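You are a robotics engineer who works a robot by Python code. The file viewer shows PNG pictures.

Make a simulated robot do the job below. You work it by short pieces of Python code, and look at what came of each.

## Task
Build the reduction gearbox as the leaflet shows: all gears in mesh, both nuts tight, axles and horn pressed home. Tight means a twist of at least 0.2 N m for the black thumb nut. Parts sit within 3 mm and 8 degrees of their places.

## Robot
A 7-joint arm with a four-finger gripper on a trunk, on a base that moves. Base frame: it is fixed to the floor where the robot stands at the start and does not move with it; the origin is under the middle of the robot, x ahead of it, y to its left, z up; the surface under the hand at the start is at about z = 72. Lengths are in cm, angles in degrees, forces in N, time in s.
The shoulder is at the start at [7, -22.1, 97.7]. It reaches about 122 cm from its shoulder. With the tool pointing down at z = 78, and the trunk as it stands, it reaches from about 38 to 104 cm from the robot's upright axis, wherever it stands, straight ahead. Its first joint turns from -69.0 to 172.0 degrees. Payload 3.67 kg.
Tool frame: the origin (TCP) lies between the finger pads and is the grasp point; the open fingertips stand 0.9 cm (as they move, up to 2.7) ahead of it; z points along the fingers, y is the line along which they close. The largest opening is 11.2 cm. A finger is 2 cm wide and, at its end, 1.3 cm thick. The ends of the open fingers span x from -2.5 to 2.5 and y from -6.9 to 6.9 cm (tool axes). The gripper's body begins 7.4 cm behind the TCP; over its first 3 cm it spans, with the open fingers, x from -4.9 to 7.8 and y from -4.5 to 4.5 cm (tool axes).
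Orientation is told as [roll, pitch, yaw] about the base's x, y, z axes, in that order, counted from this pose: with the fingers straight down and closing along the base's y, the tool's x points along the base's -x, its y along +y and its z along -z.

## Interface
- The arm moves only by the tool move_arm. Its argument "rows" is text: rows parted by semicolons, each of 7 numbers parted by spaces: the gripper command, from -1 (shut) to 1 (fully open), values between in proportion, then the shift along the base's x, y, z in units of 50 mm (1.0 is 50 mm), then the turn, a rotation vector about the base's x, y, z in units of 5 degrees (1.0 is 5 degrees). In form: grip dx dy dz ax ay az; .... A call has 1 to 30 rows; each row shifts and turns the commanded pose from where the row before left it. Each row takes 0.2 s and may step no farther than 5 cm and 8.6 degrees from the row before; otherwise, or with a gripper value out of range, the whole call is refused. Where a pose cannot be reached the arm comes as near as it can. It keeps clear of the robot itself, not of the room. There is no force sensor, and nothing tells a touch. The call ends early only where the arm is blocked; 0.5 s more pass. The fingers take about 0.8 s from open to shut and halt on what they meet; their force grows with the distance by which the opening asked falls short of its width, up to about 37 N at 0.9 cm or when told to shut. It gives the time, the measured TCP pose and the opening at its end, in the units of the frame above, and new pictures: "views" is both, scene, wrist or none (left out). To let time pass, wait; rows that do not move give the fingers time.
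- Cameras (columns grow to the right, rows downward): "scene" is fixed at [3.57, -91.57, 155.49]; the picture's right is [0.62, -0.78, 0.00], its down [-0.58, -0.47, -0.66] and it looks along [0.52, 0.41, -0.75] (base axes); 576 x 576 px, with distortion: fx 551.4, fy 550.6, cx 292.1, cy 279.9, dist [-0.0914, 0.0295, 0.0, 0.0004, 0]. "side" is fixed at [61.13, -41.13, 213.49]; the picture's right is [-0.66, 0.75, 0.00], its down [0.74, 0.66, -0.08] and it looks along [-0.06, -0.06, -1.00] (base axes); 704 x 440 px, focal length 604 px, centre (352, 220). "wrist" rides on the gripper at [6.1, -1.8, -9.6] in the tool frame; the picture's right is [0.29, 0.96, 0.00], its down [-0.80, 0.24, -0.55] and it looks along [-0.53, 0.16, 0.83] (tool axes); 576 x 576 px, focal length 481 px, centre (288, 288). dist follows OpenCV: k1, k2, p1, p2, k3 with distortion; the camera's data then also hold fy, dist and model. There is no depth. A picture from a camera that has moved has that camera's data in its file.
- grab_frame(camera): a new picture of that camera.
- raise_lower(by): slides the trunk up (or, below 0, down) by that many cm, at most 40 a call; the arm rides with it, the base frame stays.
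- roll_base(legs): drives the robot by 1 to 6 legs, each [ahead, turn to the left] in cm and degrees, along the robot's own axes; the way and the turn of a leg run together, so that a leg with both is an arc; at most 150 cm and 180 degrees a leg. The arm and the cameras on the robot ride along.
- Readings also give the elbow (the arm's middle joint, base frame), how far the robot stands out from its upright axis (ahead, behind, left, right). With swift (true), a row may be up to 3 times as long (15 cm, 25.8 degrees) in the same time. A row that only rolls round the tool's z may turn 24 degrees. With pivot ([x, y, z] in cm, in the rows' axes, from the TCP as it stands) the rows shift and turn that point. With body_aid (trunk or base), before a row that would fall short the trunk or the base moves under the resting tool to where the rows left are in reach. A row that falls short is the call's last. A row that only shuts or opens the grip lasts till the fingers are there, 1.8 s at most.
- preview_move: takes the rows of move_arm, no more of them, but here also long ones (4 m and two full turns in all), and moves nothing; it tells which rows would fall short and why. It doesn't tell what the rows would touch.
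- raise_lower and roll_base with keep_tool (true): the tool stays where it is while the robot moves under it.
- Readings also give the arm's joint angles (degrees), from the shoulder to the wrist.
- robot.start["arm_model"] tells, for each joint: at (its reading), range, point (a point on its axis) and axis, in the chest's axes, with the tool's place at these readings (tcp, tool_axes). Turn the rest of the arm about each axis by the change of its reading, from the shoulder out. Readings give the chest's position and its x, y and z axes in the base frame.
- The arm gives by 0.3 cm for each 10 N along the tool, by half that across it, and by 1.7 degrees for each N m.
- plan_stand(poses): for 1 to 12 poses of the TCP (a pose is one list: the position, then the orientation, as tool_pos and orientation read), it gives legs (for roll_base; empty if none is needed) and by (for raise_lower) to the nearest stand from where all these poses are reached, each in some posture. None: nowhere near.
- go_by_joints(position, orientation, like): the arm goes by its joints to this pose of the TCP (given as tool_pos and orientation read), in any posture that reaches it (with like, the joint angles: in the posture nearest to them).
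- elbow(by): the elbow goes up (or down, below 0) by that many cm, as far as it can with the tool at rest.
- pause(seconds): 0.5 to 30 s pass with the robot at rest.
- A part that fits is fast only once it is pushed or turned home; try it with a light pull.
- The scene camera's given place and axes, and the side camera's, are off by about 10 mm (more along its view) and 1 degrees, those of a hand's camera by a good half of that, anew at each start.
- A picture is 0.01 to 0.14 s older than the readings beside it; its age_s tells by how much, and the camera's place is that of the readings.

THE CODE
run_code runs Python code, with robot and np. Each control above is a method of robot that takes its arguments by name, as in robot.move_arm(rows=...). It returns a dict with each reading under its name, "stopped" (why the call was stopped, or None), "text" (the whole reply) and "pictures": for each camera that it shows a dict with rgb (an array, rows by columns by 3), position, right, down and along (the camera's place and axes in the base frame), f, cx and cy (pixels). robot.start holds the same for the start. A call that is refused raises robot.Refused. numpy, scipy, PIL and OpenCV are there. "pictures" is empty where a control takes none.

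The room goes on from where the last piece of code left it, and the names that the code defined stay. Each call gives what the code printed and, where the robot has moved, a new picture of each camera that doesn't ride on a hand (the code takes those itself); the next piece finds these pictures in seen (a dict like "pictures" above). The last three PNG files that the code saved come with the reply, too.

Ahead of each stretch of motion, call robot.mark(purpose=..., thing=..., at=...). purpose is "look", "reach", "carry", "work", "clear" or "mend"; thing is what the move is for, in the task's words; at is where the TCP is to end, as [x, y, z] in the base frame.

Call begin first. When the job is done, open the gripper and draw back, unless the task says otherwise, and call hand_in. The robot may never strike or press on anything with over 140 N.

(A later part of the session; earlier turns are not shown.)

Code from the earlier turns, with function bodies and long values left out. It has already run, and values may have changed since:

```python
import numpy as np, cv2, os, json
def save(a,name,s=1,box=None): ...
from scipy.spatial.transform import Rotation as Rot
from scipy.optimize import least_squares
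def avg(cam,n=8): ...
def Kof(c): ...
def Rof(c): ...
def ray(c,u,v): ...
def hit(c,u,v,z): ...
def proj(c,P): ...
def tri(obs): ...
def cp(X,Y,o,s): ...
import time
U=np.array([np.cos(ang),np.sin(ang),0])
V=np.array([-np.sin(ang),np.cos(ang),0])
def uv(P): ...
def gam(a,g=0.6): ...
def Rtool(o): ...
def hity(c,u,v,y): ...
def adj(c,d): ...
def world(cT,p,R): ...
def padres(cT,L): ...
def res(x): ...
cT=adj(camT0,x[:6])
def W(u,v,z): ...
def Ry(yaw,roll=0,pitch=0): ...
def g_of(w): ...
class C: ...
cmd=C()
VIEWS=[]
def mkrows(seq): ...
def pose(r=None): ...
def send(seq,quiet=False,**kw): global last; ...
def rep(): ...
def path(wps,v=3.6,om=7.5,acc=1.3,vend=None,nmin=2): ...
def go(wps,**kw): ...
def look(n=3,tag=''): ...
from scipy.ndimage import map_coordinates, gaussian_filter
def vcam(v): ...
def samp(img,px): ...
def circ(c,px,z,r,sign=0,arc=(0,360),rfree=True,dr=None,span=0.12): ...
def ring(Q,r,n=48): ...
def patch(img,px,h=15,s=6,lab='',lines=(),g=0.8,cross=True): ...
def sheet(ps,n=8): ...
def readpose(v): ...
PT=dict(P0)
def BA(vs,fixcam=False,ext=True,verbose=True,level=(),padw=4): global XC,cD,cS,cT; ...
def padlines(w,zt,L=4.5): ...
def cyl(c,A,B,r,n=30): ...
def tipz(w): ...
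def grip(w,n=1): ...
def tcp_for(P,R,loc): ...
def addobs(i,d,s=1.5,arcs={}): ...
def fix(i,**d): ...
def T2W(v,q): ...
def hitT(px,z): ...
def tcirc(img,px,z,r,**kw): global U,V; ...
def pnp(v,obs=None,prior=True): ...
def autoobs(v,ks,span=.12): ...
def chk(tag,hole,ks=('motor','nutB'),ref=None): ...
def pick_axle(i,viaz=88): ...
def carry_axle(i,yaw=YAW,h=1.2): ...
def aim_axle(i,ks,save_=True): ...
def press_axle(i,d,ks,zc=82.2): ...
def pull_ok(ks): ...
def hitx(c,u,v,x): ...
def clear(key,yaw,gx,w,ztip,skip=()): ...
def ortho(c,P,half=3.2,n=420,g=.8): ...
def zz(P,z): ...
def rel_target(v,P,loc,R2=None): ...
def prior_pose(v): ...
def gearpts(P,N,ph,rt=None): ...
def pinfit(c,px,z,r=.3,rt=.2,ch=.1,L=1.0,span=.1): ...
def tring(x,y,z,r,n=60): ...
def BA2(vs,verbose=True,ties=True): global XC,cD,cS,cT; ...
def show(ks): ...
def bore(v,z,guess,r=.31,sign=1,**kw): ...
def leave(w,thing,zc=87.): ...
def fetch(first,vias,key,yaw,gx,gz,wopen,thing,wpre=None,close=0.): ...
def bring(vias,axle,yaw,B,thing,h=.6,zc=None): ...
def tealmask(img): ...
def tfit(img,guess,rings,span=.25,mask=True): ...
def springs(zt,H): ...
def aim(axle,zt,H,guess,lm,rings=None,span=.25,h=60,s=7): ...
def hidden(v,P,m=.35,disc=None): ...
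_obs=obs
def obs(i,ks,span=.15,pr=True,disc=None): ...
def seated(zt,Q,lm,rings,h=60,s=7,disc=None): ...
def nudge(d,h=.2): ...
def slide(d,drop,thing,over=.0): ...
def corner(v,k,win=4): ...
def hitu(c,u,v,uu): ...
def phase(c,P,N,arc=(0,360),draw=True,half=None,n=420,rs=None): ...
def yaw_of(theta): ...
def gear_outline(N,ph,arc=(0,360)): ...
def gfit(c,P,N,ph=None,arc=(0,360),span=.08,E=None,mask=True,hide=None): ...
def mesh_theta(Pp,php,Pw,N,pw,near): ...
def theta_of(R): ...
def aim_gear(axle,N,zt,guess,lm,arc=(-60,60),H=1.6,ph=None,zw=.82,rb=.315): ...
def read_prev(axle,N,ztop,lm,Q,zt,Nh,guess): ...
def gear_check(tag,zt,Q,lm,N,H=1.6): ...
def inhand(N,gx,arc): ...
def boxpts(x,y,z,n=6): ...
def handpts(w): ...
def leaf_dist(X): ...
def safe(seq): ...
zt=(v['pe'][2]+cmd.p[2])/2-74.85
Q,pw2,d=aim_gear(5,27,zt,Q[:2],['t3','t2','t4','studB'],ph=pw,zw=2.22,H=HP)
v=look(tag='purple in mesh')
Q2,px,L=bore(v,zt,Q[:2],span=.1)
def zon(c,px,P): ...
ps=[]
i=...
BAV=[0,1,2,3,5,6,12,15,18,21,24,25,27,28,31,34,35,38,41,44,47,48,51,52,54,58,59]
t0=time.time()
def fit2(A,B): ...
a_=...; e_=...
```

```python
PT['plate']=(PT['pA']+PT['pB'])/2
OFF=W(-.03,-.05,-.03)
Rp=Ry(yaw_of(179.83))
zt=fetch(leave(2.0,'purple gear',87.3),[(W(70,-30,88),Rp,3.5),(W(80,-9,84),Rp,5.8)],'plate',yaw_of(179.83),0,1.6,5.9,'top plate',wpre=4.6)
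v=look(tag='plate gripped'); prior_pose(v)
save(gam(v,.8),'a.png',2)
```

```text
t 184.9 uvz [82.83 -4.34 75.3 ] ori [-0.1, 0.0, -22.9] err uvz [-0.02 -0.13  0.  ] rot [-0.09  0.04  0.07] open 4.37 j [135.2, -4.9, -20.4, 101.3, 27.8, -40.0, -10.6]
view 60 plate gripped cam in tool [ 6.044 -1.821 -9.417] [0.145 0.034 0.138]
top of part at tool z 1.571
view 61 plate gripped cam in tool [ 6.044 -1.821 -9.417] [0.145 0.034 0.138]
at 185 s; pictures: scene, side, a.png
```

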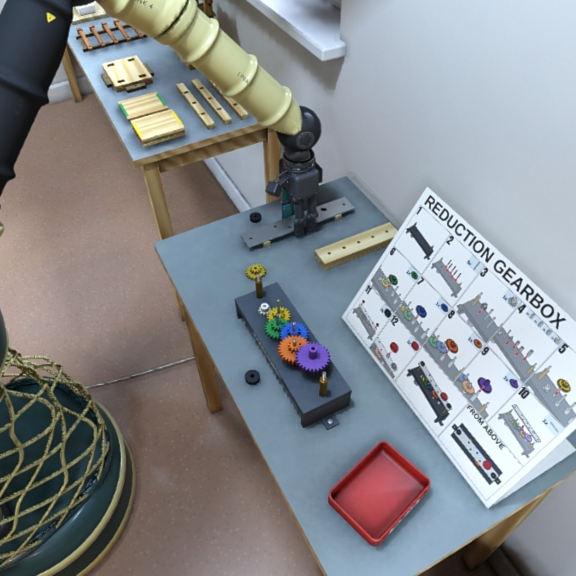

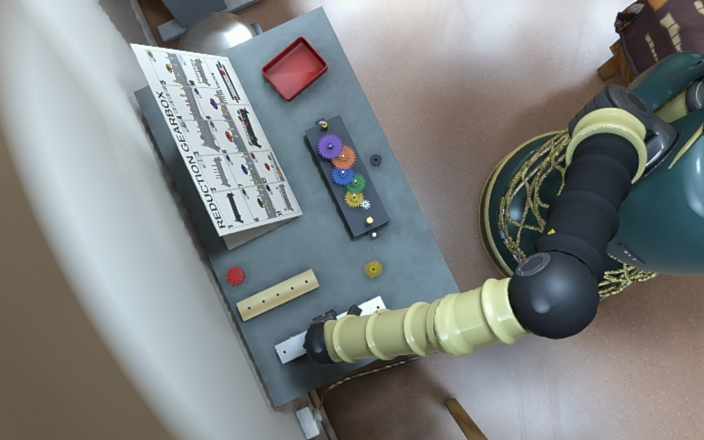

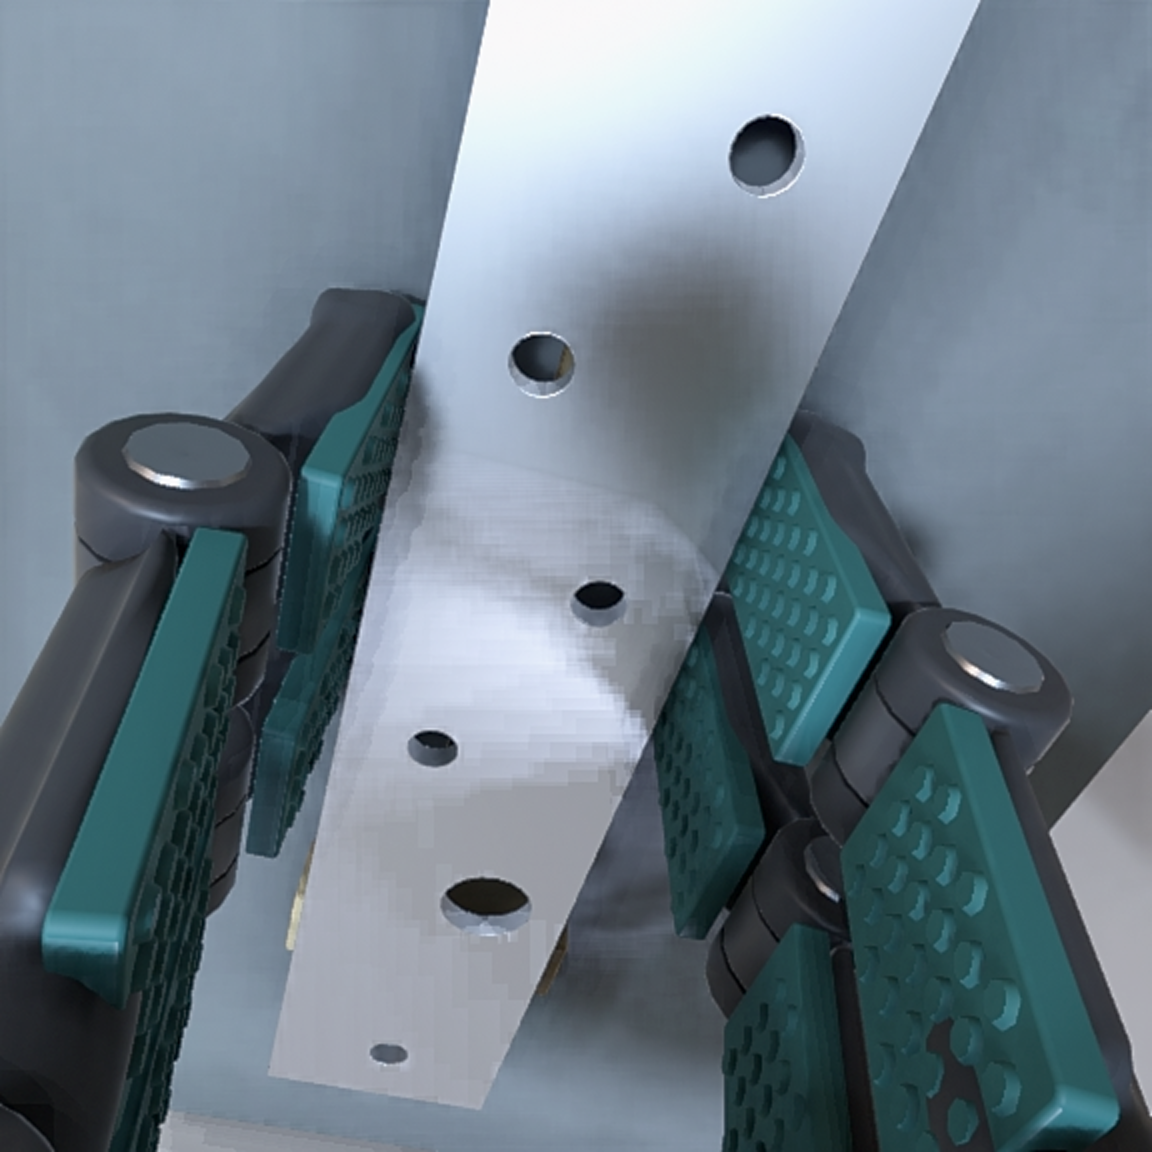

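```python
# plate model: origin mid-way between the end holes on the top face, X toward hole A, axes like the tool's
cen=(PT['studA']+PT['studB'])/2; ex=PT['studA']-PT['studB']; ex[2]=0; ex/=np.linalg.norm(ex); RB=np.c_[ex,np.cross([0,0,-1],ex),[0,0,-1]]
PM={}
for k,j in zip(['pA','p1','p2','p3','p4','p5','pB'],['studA','t1','t2','t3','t4','t5','studB']):
    q=(PT[j]-cen)@RB; q[2]=0; PM[k]=q
print({k:q.round(3).tolist() for k,q in PM.items()},theta_of(RB))
def platefit(v,x0,draw=True):
    I=gaussian_filter(gam(v['rgb'],.7).astype(float),(.5,.5,0)); th=np.linspace(0,2*np.pi,48,endpoint=False); D=np.c_[np.cos(th),np.sin(th),0*th]
    def geo(x):
        P=[];Nn=[]
        for k in['p1','p2','p3','p4','p5','pB']:
            P.append(PM[k]+(x[7] if k=='p5' else x[6])*D); Nn.append(D)
        t=np.linspace(-12.8,6,70)
        for s_ in(-1,1): P.append(np.c_[t,0*t+s_*x[8],0*t]); Nn.append(np.tile([0,1.,0],(70,1)))
        t=np.linspace(-2,2,30); P.append(np.c_[0*t-x[9],t,0*t]); Nn.append(np.tile([1.,0,0],(30,1)))
        Rm=Rot.from_rotvec(np.radians(x[3:6])).as_matrix(); return np.vstack(P)@Rm.T+x[:3],np.vstack(Nn)@Rm.T
    x=np.array(x0,float)
    for it,rng in enumerate([5,3,2,1.5,1.5]):
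        P,Nn=geo(x); p=proj(cT,P); n=proj(cT,P+.01*Nn)-p
        T=proj(cT,P+.01*np.cross(Nn,[0,0,1.]))-p; T/=np.linalg.norm(T,axis=1)[:,None]; n=np.c_[T[:,1],-T[:,0]]
        s_=np.arange(-rng,rng+.01,.125); G=np.stack([np.linalg.norm(samp(I,p+(a+.7)*n)-samp(I,p+(a-.7)*n),axis=1) for a in s_],1)
        j=G.argmax(1); g=G.max(1); ok=(g>12)&(j>0)&(j<len(s_)-1)&(p>2).all(1)&(p<574).all(1); q=p+s_[j][:,None]*n
        f=lambda y:np.r_[((proj(cT,geo(y)[0])-q)*n).sum(1)[ok]/.3,(y[6:]-[.36,.75,2.19,13.29])/.05,(y[3:5]-x0[3:5])/1.]
        x=least_squares(f,x,loss='cauchy').x
    print('plate in tool',x[:3].round(3),'rot',x[3:6].round(3),'dims',x[6:].round(3),'n',ok.sum(),'rms',np.median(np.abs(f(x)))*.3)
    return x,proj(cT,geo(x)[0])
xp,L=platefit(VIEWS[-1],np.array([0,-.03,1.6,0,0,0,.36,.75,2.19,13.29]))
save(patch(VIEWS[-1]['rgb'],(288,288),h=288,s=2,lines=[L],cross=False,g=1.),'a.png')
def plate_target(xp,zt_,v=None):
    Rm=Rot.from_rotvec(np.radians(xp[3:6])).as_matrix(); Rt_=RB@Rm.T; pt_=zz(cen,zt_)-Rt_@xp[:3]
    if v is None: return pt_-OFF,Rt_
    return pt_-(v['pe']-v['cp']),v['cR']@v['Re'].T@Rt_
OFF=W(-.05,-.06,-.01)
tg,Rg=plate_target(xp,84.4)
p0=cmd.p.copy()
wps=[(p0+[0,0,3],cmd.R.copy(),0.,2.),(W(79,-9,86),Ry(yaw_of(168)),0.),(W(68,-27,88),Ry(yaw_of(108)),0.),(tg+[0,0,1.3],Rg,0.),(tg,Rg,0.,.8)]
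seq=path(wps,om=6); safe(seq)
pl=boxpts((-13.3,13.3),(-2.2,2.2),(1.6,2.1),8)
print(min(leaf_dist(p+pl@R_.T).min() for p,R_,w in seq)); print([(uv(p).round(1).tolist(),round(theta_of(R_))) for p,R_,w in seq]); print(robot.preview_move(rows=mkrows(seq))['text'])
```

```text
{'pA': [11.794, -0.0, 0.0], 'p1': [5.467, 0.803, 0.0], 'p2': [2.69, -0.796, 0.0], 'p3': [-0.305, 0.808, 0.0], 'p4': [-3.537, -0.792, 0.0], 'p5': [-6.872, 0.809, 0.0], 'pB': [-11.794, -0.0, 0.0]} 89.63904736332098
plate in tool [-0.032 -0.029  1.54 ] rot [-0.372 -0.08  -0.044] dims [ 0.368  0.765  2.194 13.289] n 447 rms 0.14242236760146318
clearance: leaflet 12.7, wall 16.2
3.6291685169516605
[([82.8, -4.2, 75.9], 180), ([82.8, -4.2, 77.6], 180), ([82.6, -4.4, 79.8], 179), ([81.6, -5.7, 82.6], 176), ([80.0, -7.6, 85.1], 172), ([78.5, -9.8, 86.2], 166), ([77.1, -11.7, 86.6], 160), ([76.0, -13.4, 87.0], 154), ([74.9, -15.1, 87.2], 148), ([73.9, -16.7, 87.5], 143), ([72.9, -18.3, 87.6], 137), ([71.9, -19.9, 87.8], 131), ([71.0, -21.5, 87.9], 125), ([70.0, -23.3, 87.9], 119), ([69.0, -25.1, 88.0], 114), ([68.0, -27.0, 88.0], 108), ([66.9, -29.2, 88.0], 102), ([65.8, -31.6, 87.8], 96), ([65.0, -33.4, 87.6], 92), ([64.6, -34.4, 87.3], 90), ([64.6, -34.4, 86.5], 90), ([64.6, -34.4, 86.0], 90)]
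every row is in reach
at 185 s; pictures: scene, side, a.png
```

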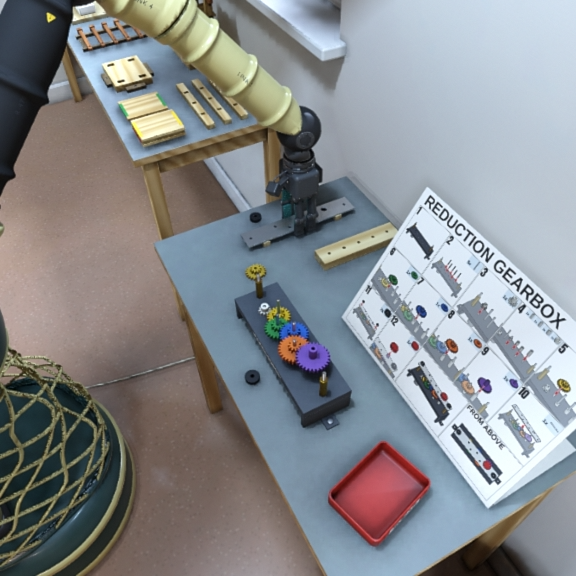

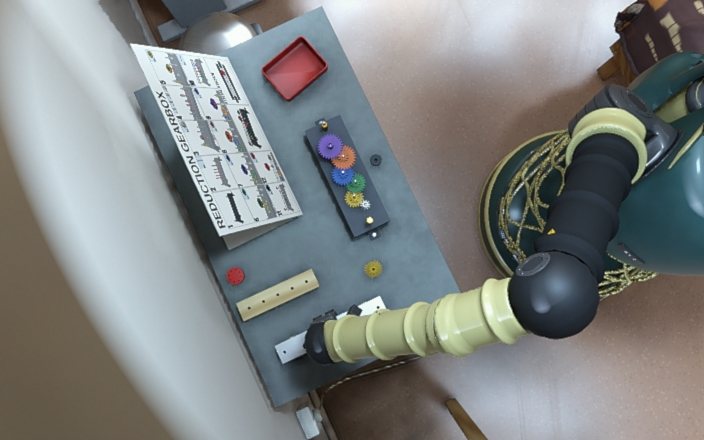

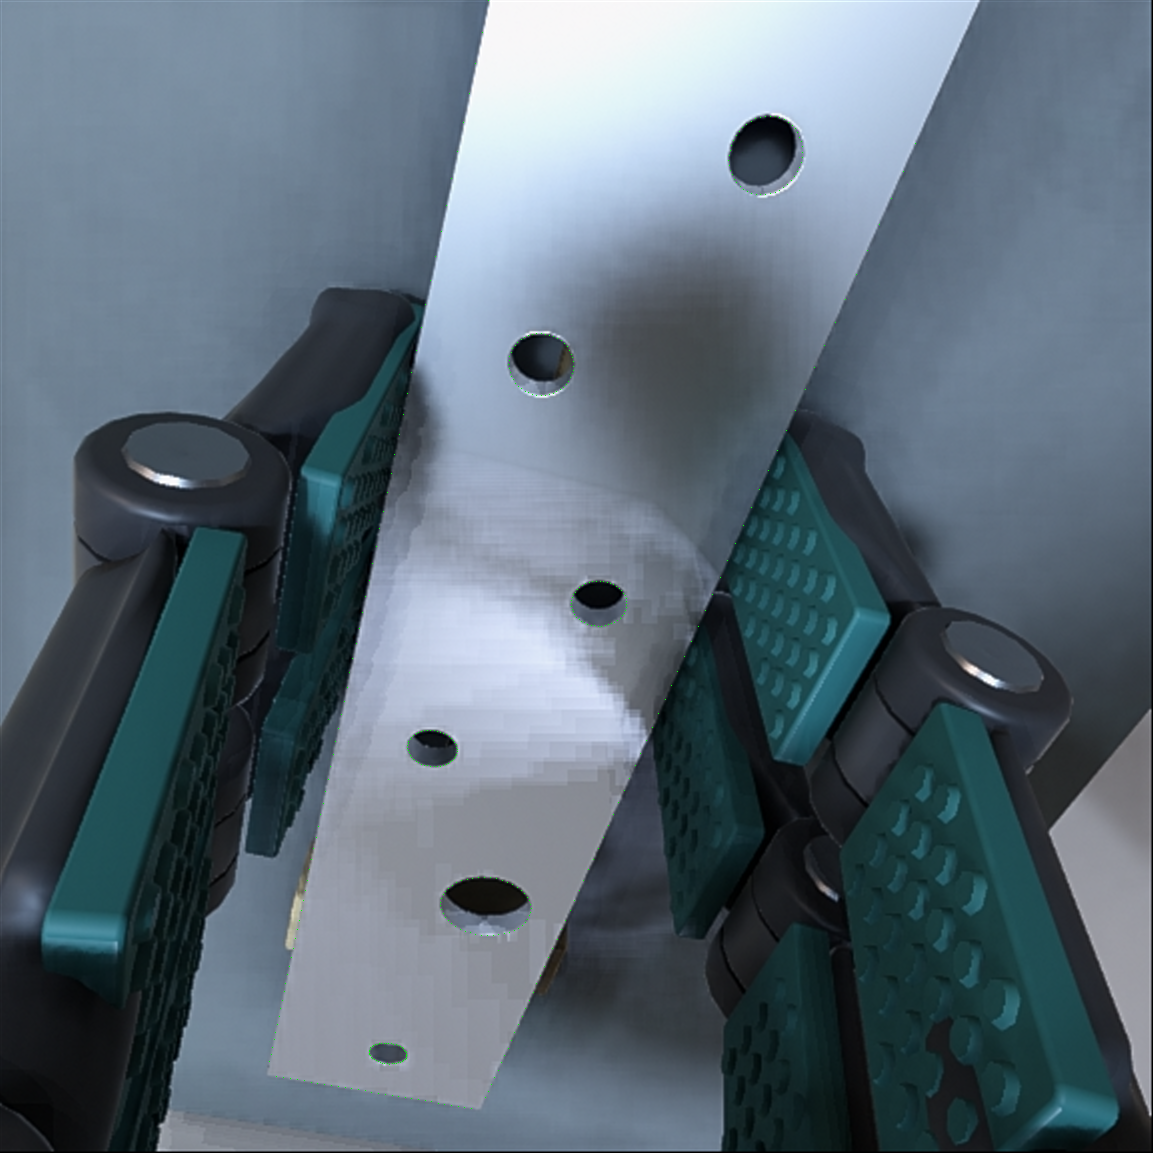

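```python
xq=xp.copy(); xq[3]=-.1
tg,Rg=plate_target(xq,84.4)
robot.mark(purpose='carry',thing='top plate',at=(tg-[0,0,2.45]).round(1).tolist())
wps=[(p0+[0,0,3],cmd.R.copy(),0.,2.),(W(79,-9,86),Ry(yaw_of(168)),0.),(W(68,-27,88),Ry(yaw_of(108)),0.),(tg+[0,0,1.3],Rg,0.),(tg,Rg,0.,.8)]
go(wps,om=6)
v=look(tag='plate hover'); prior_pose(v)
xp2,L=platefit(v,xp)
save(patch(v['rgb'],(288,288),h=288,s=2,lines=[L],cross=False,g=.7),'a.png')
```

```text
t 189.8 uvz [ 64.68 -34.41  85.97] ori [-0.2, -0.1, -113.0] err uvz [ 0.13 -0.04  0.02] rot [-0.13  0.16  0.21] open 4.37 j [145.1, -4.7, -54.6, 124.2, 43.8, -46.5, 31.6]
view 62 plate hover cam in tool [ 6.222 -1.921 -9.494] [0.175 0.027 0.21 ]
plate in tool [-0.022 -0.029  1.541] rot [-0.293 -0.022  0.025] dims [ 0.368  0.763  2.197 13.341] n 450 rms 0.2469997102144386
at 190 s; pictures: scene, side, a.png
```

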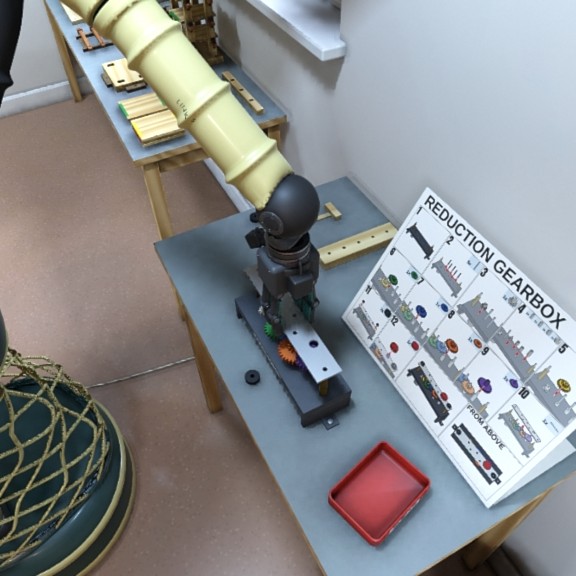

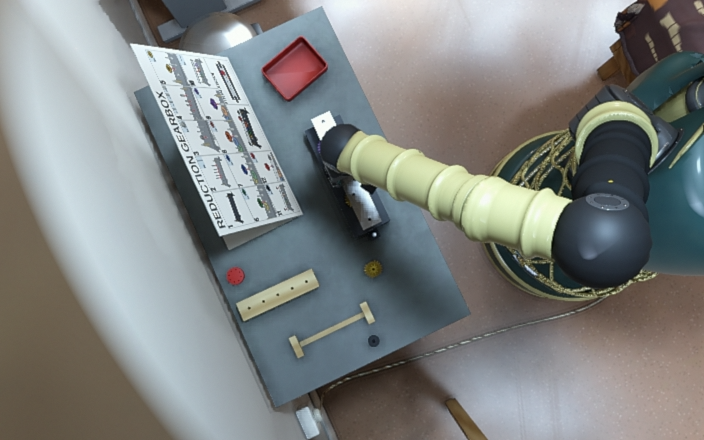

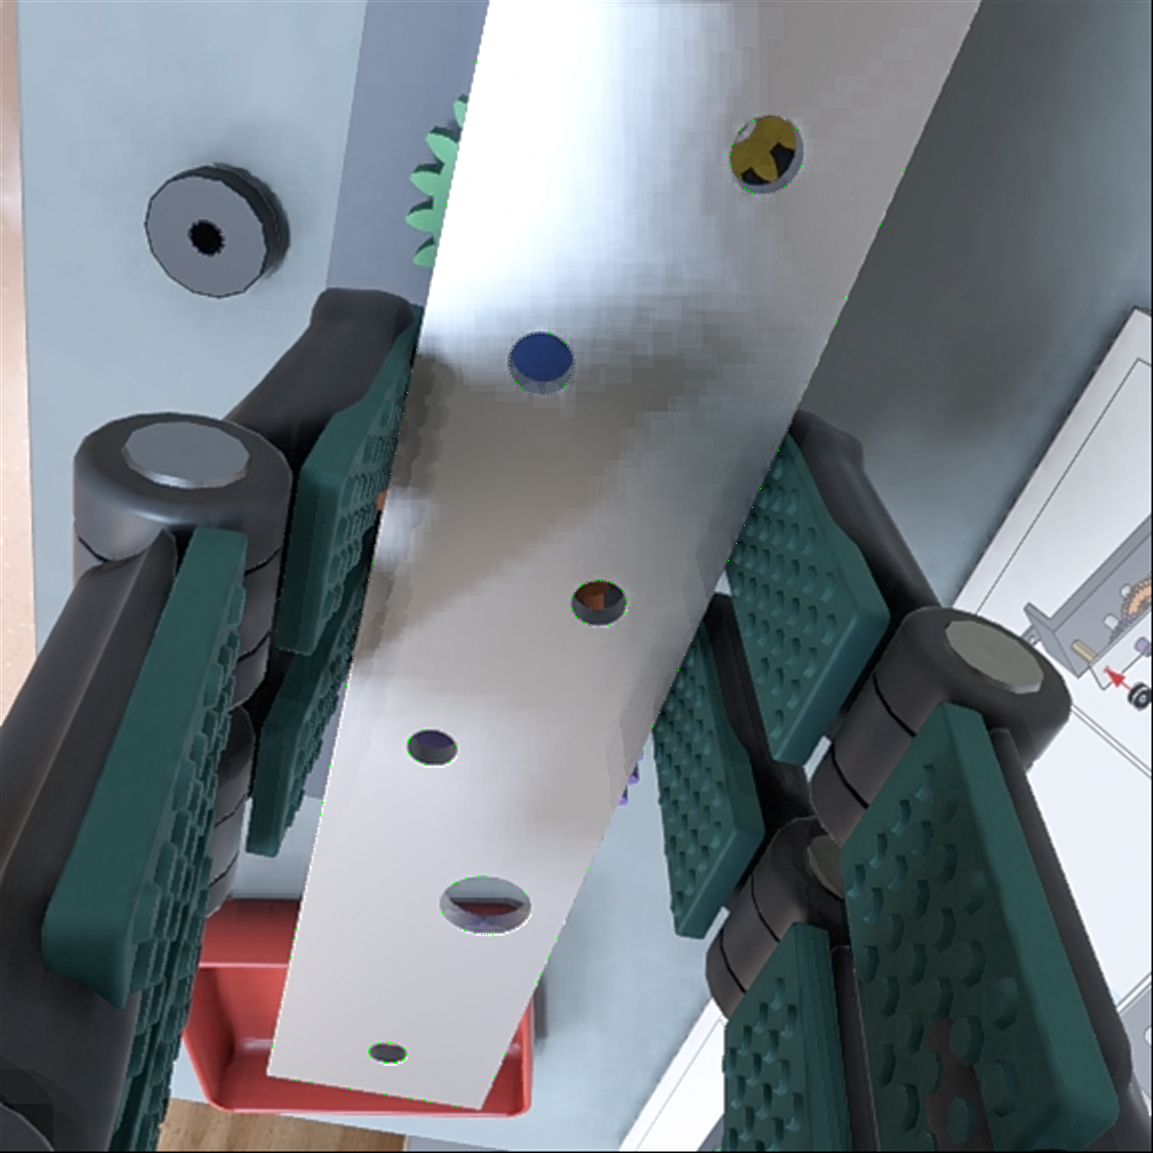

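```python
def edgepnp(v,P,T,prior=True,rngs=(4,2.5,1.5,1.5),wt=None,thr=6):
    """P: points on known edges (world), T: their tangents; also uses v['obs']"""
    I=gaussian_filter(gam(v['rgb'],.7).astype(float),(.6,.6,0))
    ks=[k for k in v['obs'] if k in PT]; X=np.array([PT[k] for k in ks]).reshape(-1,3); o=np.array([v['obs'][k] for k in ks]).reshape(-1,2)
    a=readpose(v); dp=(a[0]+a[2])/2-v['cp']; dr=np.degrees(Rot.from_matrix(a[1]@v['cR'].T).as_rotvec()+Rot.from_matrix(a[3]@v['cR'].T).as_rotvec())/2
    vp=lambda d:(v['cp']+d[:3],Rot.from_rotvec(np.radians(d[3:])).as_matrix()@v['cR'])
    d=np.r_[dp,dr]; wt=np.ones(len(P)) if wt is None else wt
    for rng in rngs:
        c=world(cT,*vp(d)); p=proj(c,P); t=proj(c,P+.01*T)-p; t/=np.linalg.norm(t,axis=1)[:,None]; n=np.c_[t[:,1],-t[:,0]]
        s_=np.arange(-rng,rng+.01,.125); G=np.stack([np.linalg.norm(samp(I,p+(a+.7)*n)-samp(I,p+(a-.7)*n),axis=1) for a in s_],1)
        j=G.argmax(1); ok=(G.max(1)>thr)&(j>0)&(j<len(s_)-1)&(p>2).all(1)&(p<574).all(1); q=p+s_[j][:,None]*n
        def f(y):
            c=world(cT,*vp(y)); r=[(((proj(c,P)-q)*n).sum(1)*wt)[ok]/1.0,(y-np.r_[dp,dr])/[.045,.045,.045,.07,.07,.07]]
            if len(X): r.append(((proj(c,X)-o)/.4).ravel())
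            if prior: r.append((y-np.r_[W(-.03,-.05,-.02),.04,.1,-.07])/[.08,.08,.07,.12,.12,.1])
            return np.concatenate(r)
        d=least_squares(f,d,loss='soft_l1').x
    v['pe'],v['Re']=vp(d); e=((proj(vcam(v),P)-q)*n).sum(1)[ok]
    print('pose err uvz',uv(d[:3]),'rot',d[3:].round(2),'edges',ok.sum(),'med',np.median(np.abs(e)).round(2),'pts',(proj(vcam(v),X)-o).round(1).tolist() if len(X) else '')
    return proj(vcam(v),P)
def seg(A,B,t0,t1,n=30):
    A,B=np.array(A),np.array(B); t=np.linspace(t0,t1,n)[:,None]; return A+t*(B-A),np.tile((B-A)/np.linalg.norm(B-A),(n,1))
def wheel(P,N,ph,arc):
    O,Nn=gear_outline(N,ph,arc); E=np.array([U,V]); return P+O@E,np.c_[-Nn[:,1],Nn[:,0]]@E
GW=[]
for i in(51,52):
    c=vcam(VIEWS[i]); Pg,pg,_=gfit(c,zz(PT['h2'],78.7),22,None,arc=(120,240),mask=False); print('green wheel',uv(Pg),pg); GW.append((Pg,pg))
Pg=(GW[0][0]+GW[1][0])/2; pg=(GW[0][1]+GW[1][1])/2
def plate_aim(v,show_=True):
    i=len(VIEWS)-1; _obs(i,['nutB'],.15)
    parts=[seg(PT['bc1'],PT['bc4'],.27,.5),wheel(Pg,22,pg,(155,210))]
    L=edgepnp(v,np.vstack([a for a,b in parts]),np.vstack([b for a,b in parts]))
    Rm=Rot.from_rotvec(np.radians(xq[3:6])).as_matrix()
    for k,j in(('pA','studA'),('p3','t3'),('pB','studB')): print(k,'off pin',uv(T2W(v,xq[:3]+Rm@PM[k])-PT[j]))
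    c=vcam(v)
    save(patch(v['rgb'],(250,140),h=190,s=3,lines=[L,proj(c,ring(PT['t1'],.2)),proj(c,ring(PT['t1']-[0,0,.1],.3))],cross=False,g=.7)[150:850],'a.png')
xq=(xp+xp2)/2; xq[3]=-.1
plate_aim(VIEWS[-1])
```

```text
green wheel [ 63.67 -31.81  78.7 ] 12.608568908798627
green wheel [ 63.66 -31.8   78.7 ] 12.66315931995226
62 nutB [ 56.64 -35.25  73.25] map [ 56.6  -35.41  73.25] 1.299
pose err uvz [ 0.05  0.03 -0.03] rot [-0.07  0.23  0.06] edges 34 med 0.16 pts [[-0.4, 2.9]]
pA off pin [0.09 0.09 0.88]
p3 off pin [0.1  0.09 1.97]
pB off pin [0.1  0.09 0.92]
at 190 s; pictures: a.png
```

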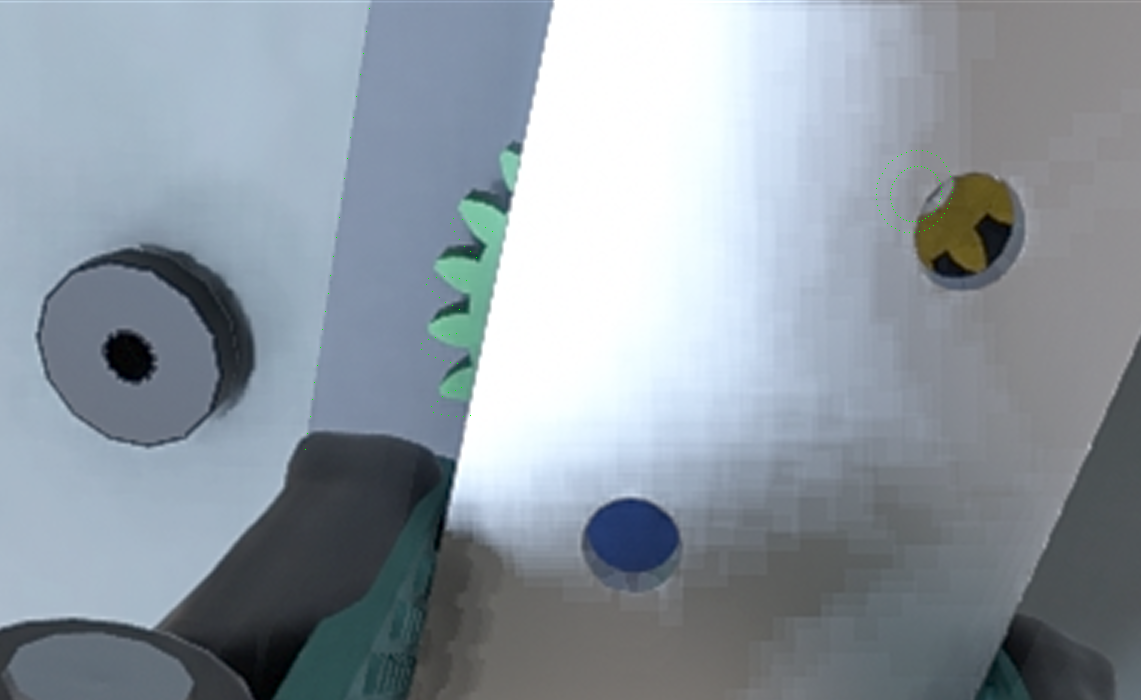

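```python
def plate_aim(v,t1arc=(-60,10)):
    i=len(VIEWS)-1; v.pop('pe',None); prior_pose(v); _obs(i,['nutB'],.15)
    parts=[seg(PT['bc1'],PT['bc4'],.27,.5)]
    L=edgepnp(v,np.vstack([a for a,b in parts]),np.vstack([b for a,b in parts]))
    Rm=Rot.from_rotvec(np.radians(xq[3:6])).as_matrix()
    for k,j in(('pA','studA'),('p3','t3'),('pB','studB')): print(k,'off pin',uv(T2W(v,xq[:3]+Rm@PM[k])-PT[j]))
    c=vcam(v); Pg2,pg2,Lg=gfit(c,Pg,22,None,arc=(150,215),mask=False,span=.03); print('green',uv(Pg2),pg2)
    im=patch(v['rgb'],(250,140),h=190,s=3,lines=[L,Lg,proj(c,ring(PT['nutB'],1.3))],cross=False,g=.7)[150:751,:700]
    im2=patch(v['rgb'],(380,72),h=25,s=12,lines=[proj(c,ring(PT['t1'],.2)),proj(c,ring(PT['t1']-[0,0,.1],.3))],cross=False,g=.7)
    save(np.hstack([im,im2]),'a.png')
plate_aim(VIEWS[-1])
```

```text
62 nutB [ 56.64 -35.25  73.25] map [ 56.6  -35.41  73.25] 1.299
pose err uvz [ 0.05 -0.08 -0.01] rot [-0.08  0.23  0.07] edges 22 med 0.11 pts [[-0.2, 0.2]]
pA off pin [ 0.09 -0.02  0.89]
p3 off pin [ 0.1  -0.02  1.98]
pB off pin [ 0.11 -0.02  0.93]
green [ 63.69 -31.76  78.7 ] 11.456397911392655
at 190 s; pictures: a.png
```

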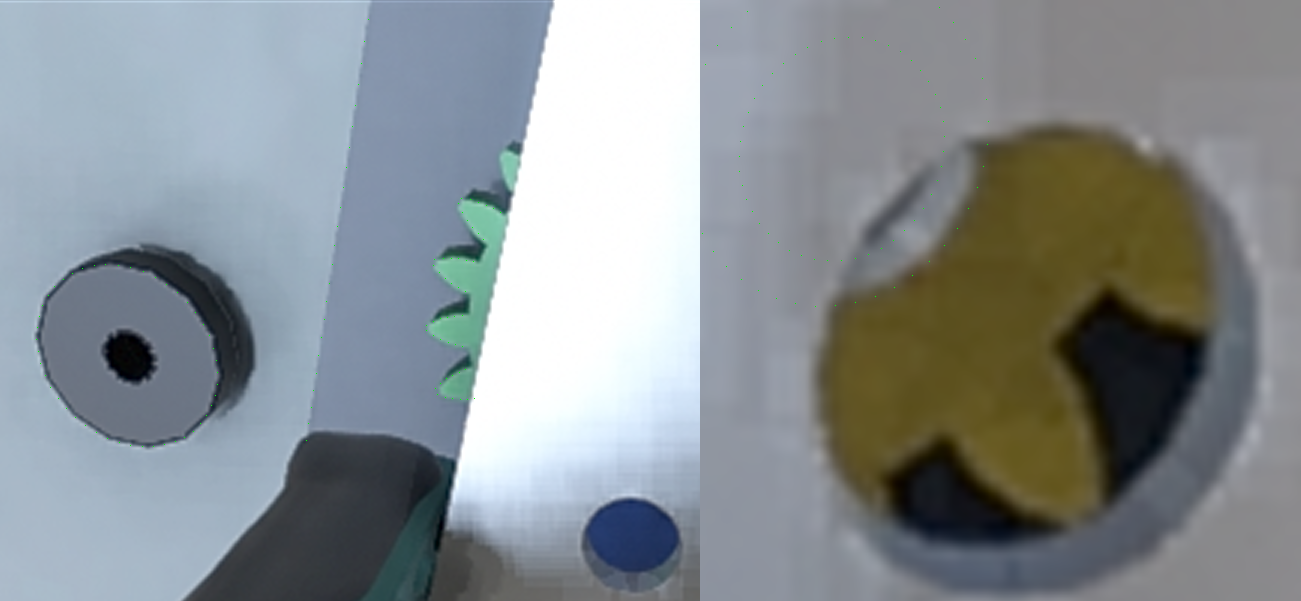

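```python
v=VIEWS[-1]
tg,Rg=plate_target(xq,84.05,v); print(uv(tg-cmd.p),np.degrees(Rot.from_matrix(Rg@cmd.R.T).as_rotvec()).round(2))
go([(tg+W(.015,0,0),Rg,0.,.25)])
v=look(tag='plate low'); plate_aim(v)
```

```text
[-0.1   0.02 -0.35] [ 0.05 -0.21 -0.03]
t 190.6 uvz [ 64.49 -34.45  85.67] ori [0.0, 0.3, -113.2] err uvz [ 0.03 -0.09  0.07] rot [0.11 0.04 0.04] open 4.37 j [144.9, -4.5, -54.7, 124.5, 44.7, -46.5, 30.7]
view 63 plate low cam in tool [ 6.215 -1.913 -9.518] [ 0.241  0.041 -0.034]
63 nutB [ 56.52 -35.38  73.25] map [ 56.6  -35.41  73.25] 1.305
pose err uvz [ 0.06 -0.08  0.01] rot [0.12 0.11 0.03] edges 23 med 0.12 pts [[0.0, 0.1]]
pA off pin [0.03 0.01 0.64]
p3 off pin [0.02 0.01 1.66]
pB off pin [0.02 0.01 0.54]
green [ 63.69 -31.76  78.7 ] 11.442756276231014
at 191 s; pictures: scene, side, a.png
```

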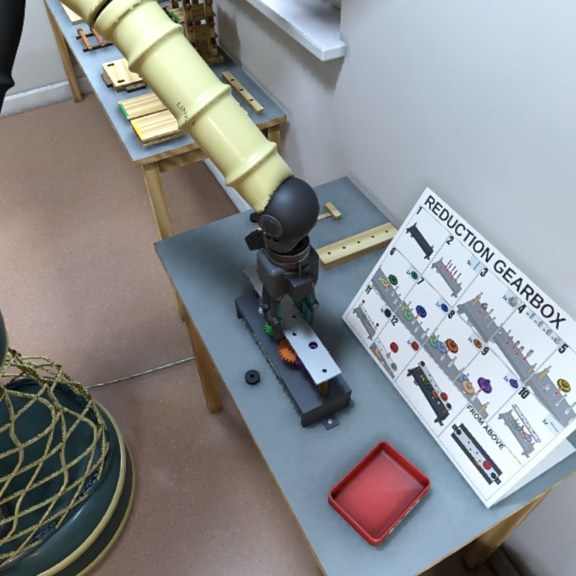

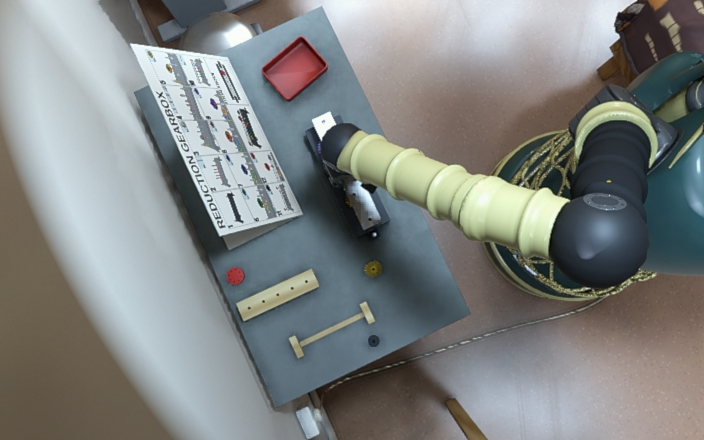

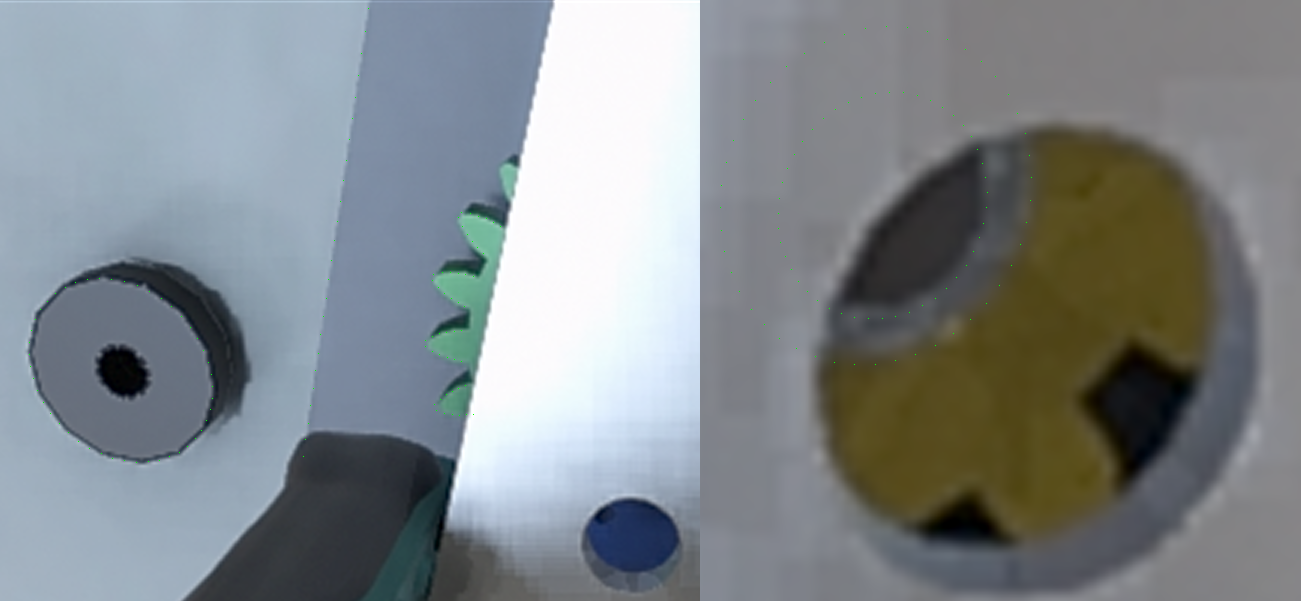

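```python
Rg=Rot.from_rotvec(-np.radians(.1)*U).as_matrix()@cmd.R
go([(cmd.p+W(-.02,-.01,-1.0),Rg,0.,.3)])
v=look(tag='plate on studs'); plate_aim(v); xp3,L=platefit(v,xq)
save(gam(v,.7),'b.png',1.5)
```

```text
t 191.6 uvz [ 64.41 -34.55  84.53] ori [0.0, 0.3, -113.2] err uvz [-0.03 -0.18 -0.07] rot [ 0.2  -0.    0.04] open 4.37 j [144.6, -3.7, -54.0, 124.8, 45.4, -45.2, 30.2]
view 64 plate on studs cam in tool [ 6.223 -1.743 -9.688] [ 0.074  0.125 -0.04 ]
64 nutB [ 56.62 -35.49  73.25] map [ 56.6  -35.41  73.25] 1.3
pose err uvz [-0.01 -0.08 -0.04] rot [0.25 0.02 0.01] edges 22 med 0.11 pts [[-0.1, -0.1]]
pA off pin [-0.05 -0.   -0.39]
p3 off pin [-0.06 -0.    0.62]
pB off pin [-0.08 -0.   -0.52]
green [ 63.68 -31.81  78.7 ] 10.217607798883819
plate in tool [-0.021 -0.028  1.535] rot [-0.424 -0.063  0.002] dims [ 0.366  0.764  2.198 13.308] n 435 rms 0.19433847049884798
at 192 s; pictures: scene, side, a.png, b.png
```

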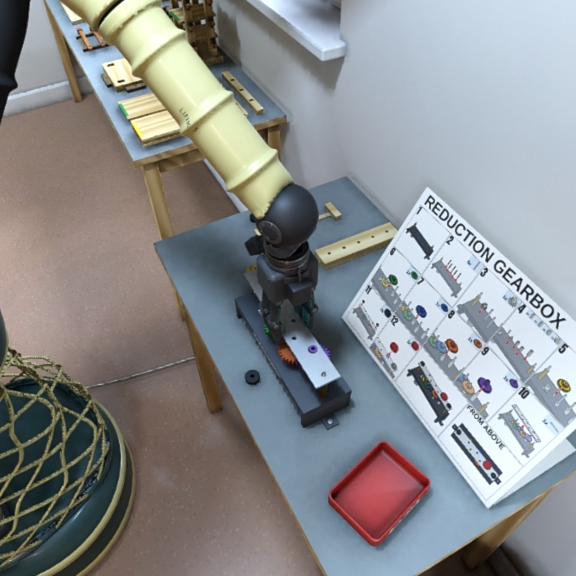

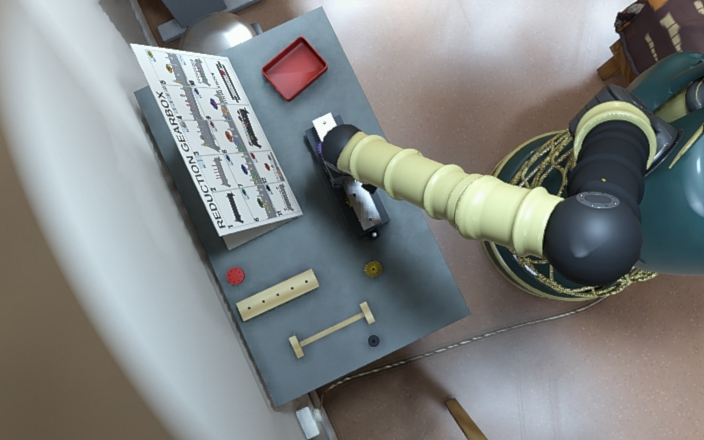

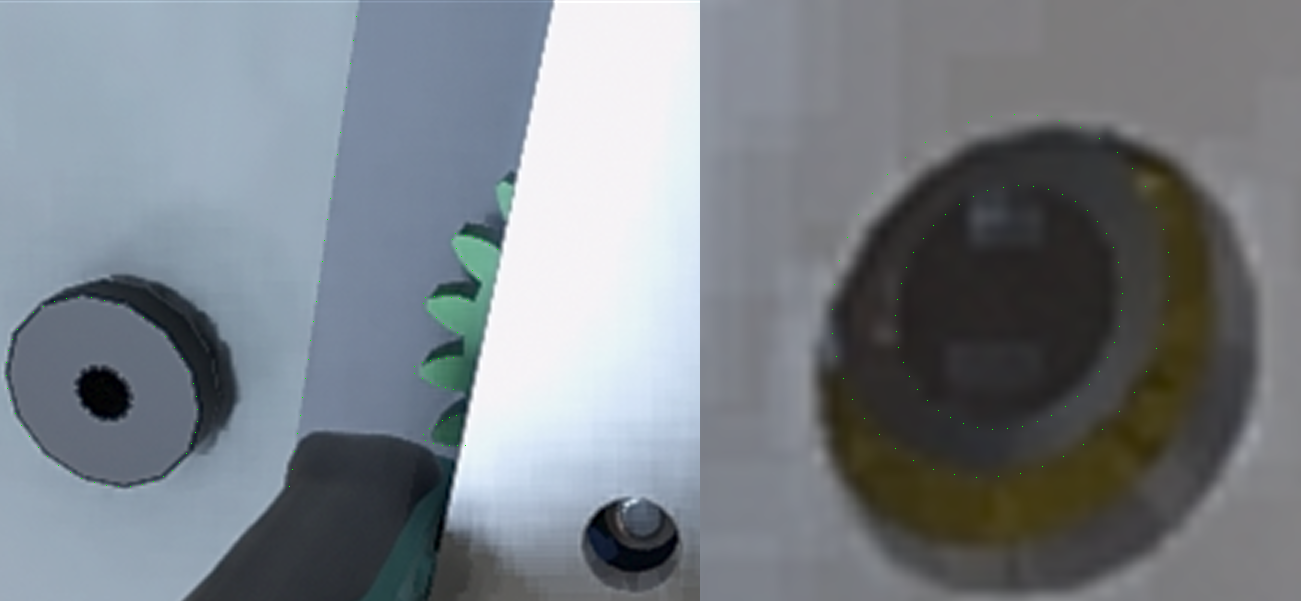

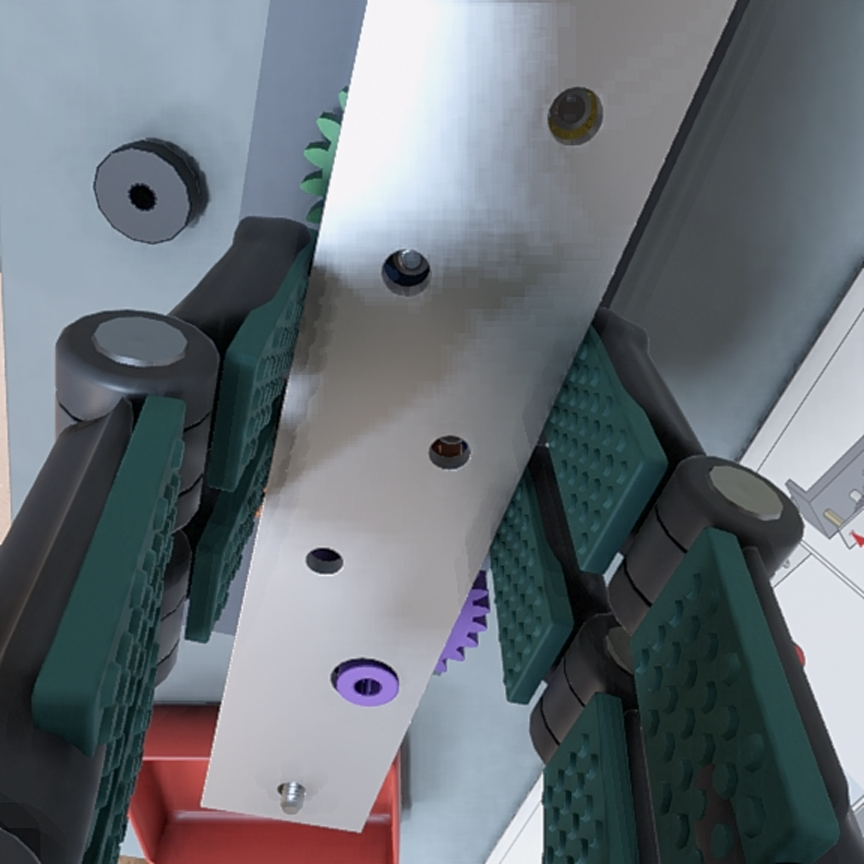

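```python
Rg=Rot.from_rotvec(-np.radians(.15)*U).as_matrix()@cmd.R
go([(cmd.p+W(.045,0,-.2),Rg,0.,.25),(cmd.p+W(.045,0,-1.18),Rg,0.,.3)])
v=look(tag='plate down'); plate_aim(v); xp3,L=platefit(v,xq)
print('plate top z',T2W(v,xq[:3])[2])
save(gam(v,.7),'b.png',1.5)
```

```text
t 192.8 uvz [ 64.53 -34.41  83.61] ori [0.0, 0.0, -113.2] err uvz [ 0.04 -0.04  0.19] rot [0.07 0.06 0.04] open 4.37 j [144.0, -3.2, -53.2, 125.0, 46.1, -43.7, 29.9]
view 65 plate down cam in tool [ 6.124 -1.907 -9.48 ] [ 0.038 -0.017  0.116]
65 nutB [ 56.56 -35.44  73.25] map [ 56.6  -35.41  73.25] 1.309
pose err uvz [ 0.01 -0.05  0.07] rot [ 0.05  0.07 -0.03] edges 24 med 0.13 pts [[0.1, 0.0]]
pA off pin [ 0.02  0.02 -1.53]
p3 off pin [ 0.    0.02 -0.45]
pB off pin [-0.02  0.02 -1.52]
green [ 63.69 -31.78  78.7 ] 11.549831295034009
plate in tool [-0.028 -0.026  1.543] rot [-0.287 -0.102 -0.007] dims [ 0.376  0.765  2.199 13.29 ] n 405 rms 0.2346615407662016
plate top z 81.95631129482607
at 193 s; pictures: scene, side, a.png, b.png
```

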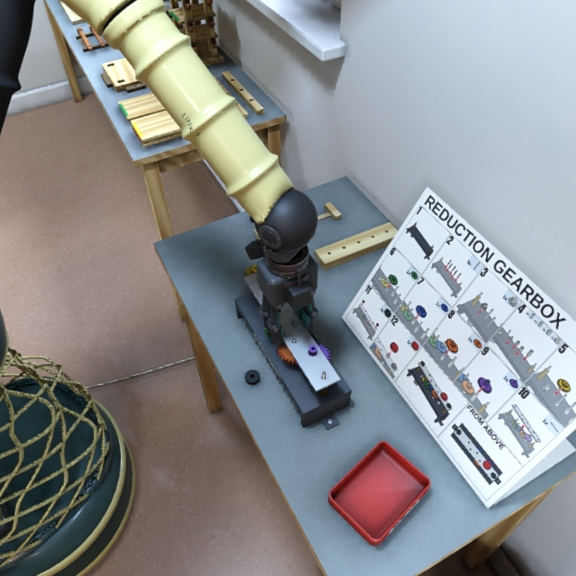

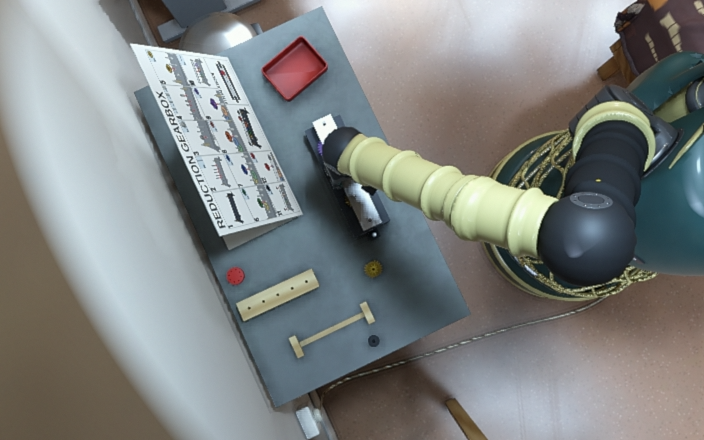

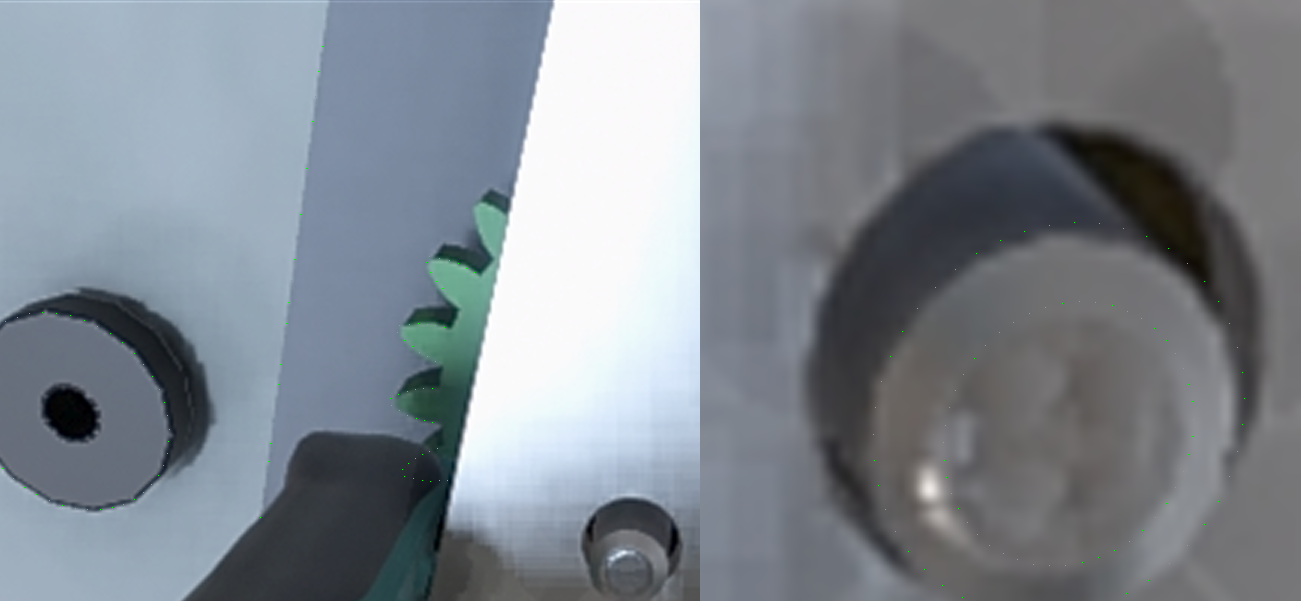

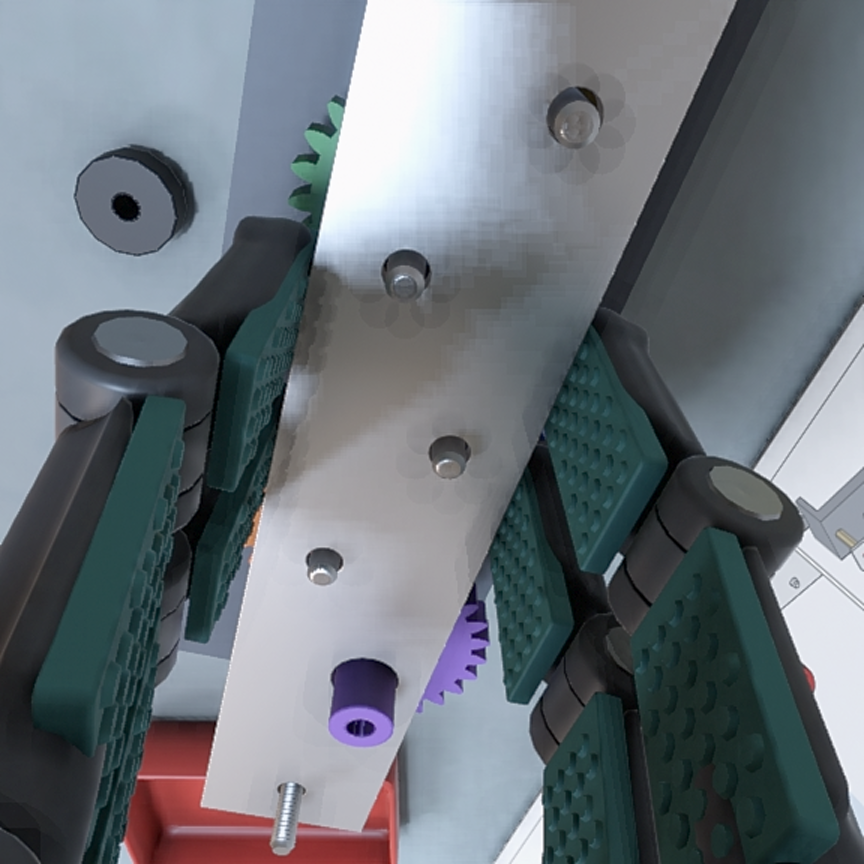

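```python
OFF=W(-.02,-.08,-.03)
Rn=Ry(yaw_of(180)); tg=tcp_for(PT['nutB'],Rn,(0,-.03,1.75))
vias=[(W(58.5,-35,86.5),Ry(yaw_of(150)),4.6),(W(56.6,-35.35,83),Rn,3.8)]
seq=path([(zz(cmd.p,86.6),cmd.R,5.2,2.2)]+vias+[(tg+[0,0,3.5],Rn,3.6),(tg,Rn,3.4,1.3)]); safe(seq); print(robot.preview_move(rows=mkrows(seq))['text'])
print([(uv(p).round(1).tolist(),round(theta_of(R_))) for p,R_,w in seq])
save(np.hstack([patch(VIEWS[i]['rgb'],proj(vcam(VIEWS[i]),PT['nutB'])[0],h=55,s=5,cross=False,g=.45) for i in(6,62)]+[patch(VIEWS[25]['rgb'],proj(vcam(VIEWS[25]),PT['nutA'])[0],h=55,s=5,cross=False,g=.45)]),'a.png')
save(np.hstack([patch(VIEWS[i]['rgb'],proj(vcam(VIEWS[i]),PT['studB']-[0,0,.8])[0],h=40,s=8,cross=False,g=.9) for i in(21,59)]),'b.png')
```

```text
clearance: leaflet 14.0, wall 35.0
every row is in reach
[([64.5, -34.4, 84.1], 90), ([64.5, -34.4, 85.9], 90), ([64.1, -34.4, 86.6], 93), ([63.3, -34.5, 86.6], 100), ([62.5, -34.6, 86.6], 108), ([61.8, -34.6, 86.6], 115), ([61.0, -34.7, 86.6], 122), ([60.3, -34.8, 86.6], 130), ([59.6, -34.9, 86.5], 137), ([59.0, -34.9, 86.5], 144), ([58.4, -35.0, 86.5], 152), ([57.9, -35.1, 86.2], 159), ([57.4, -35.2, 85.7], 166), ([57.0, -35.3, 84.9], 174), ([56.6, -35.4, 82.8], 180), ([56.6, -35.3, 79.9], 180), ([56.6, -35.3, 78.2], 180), ([56.6, -35.3, 77.0], 180), ([56.6, -35.3, 75.7], 180), ([56.6, -35.3, 75.0], 180)]
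at 193 s; pictures: scene, side, a.png, b.png
```

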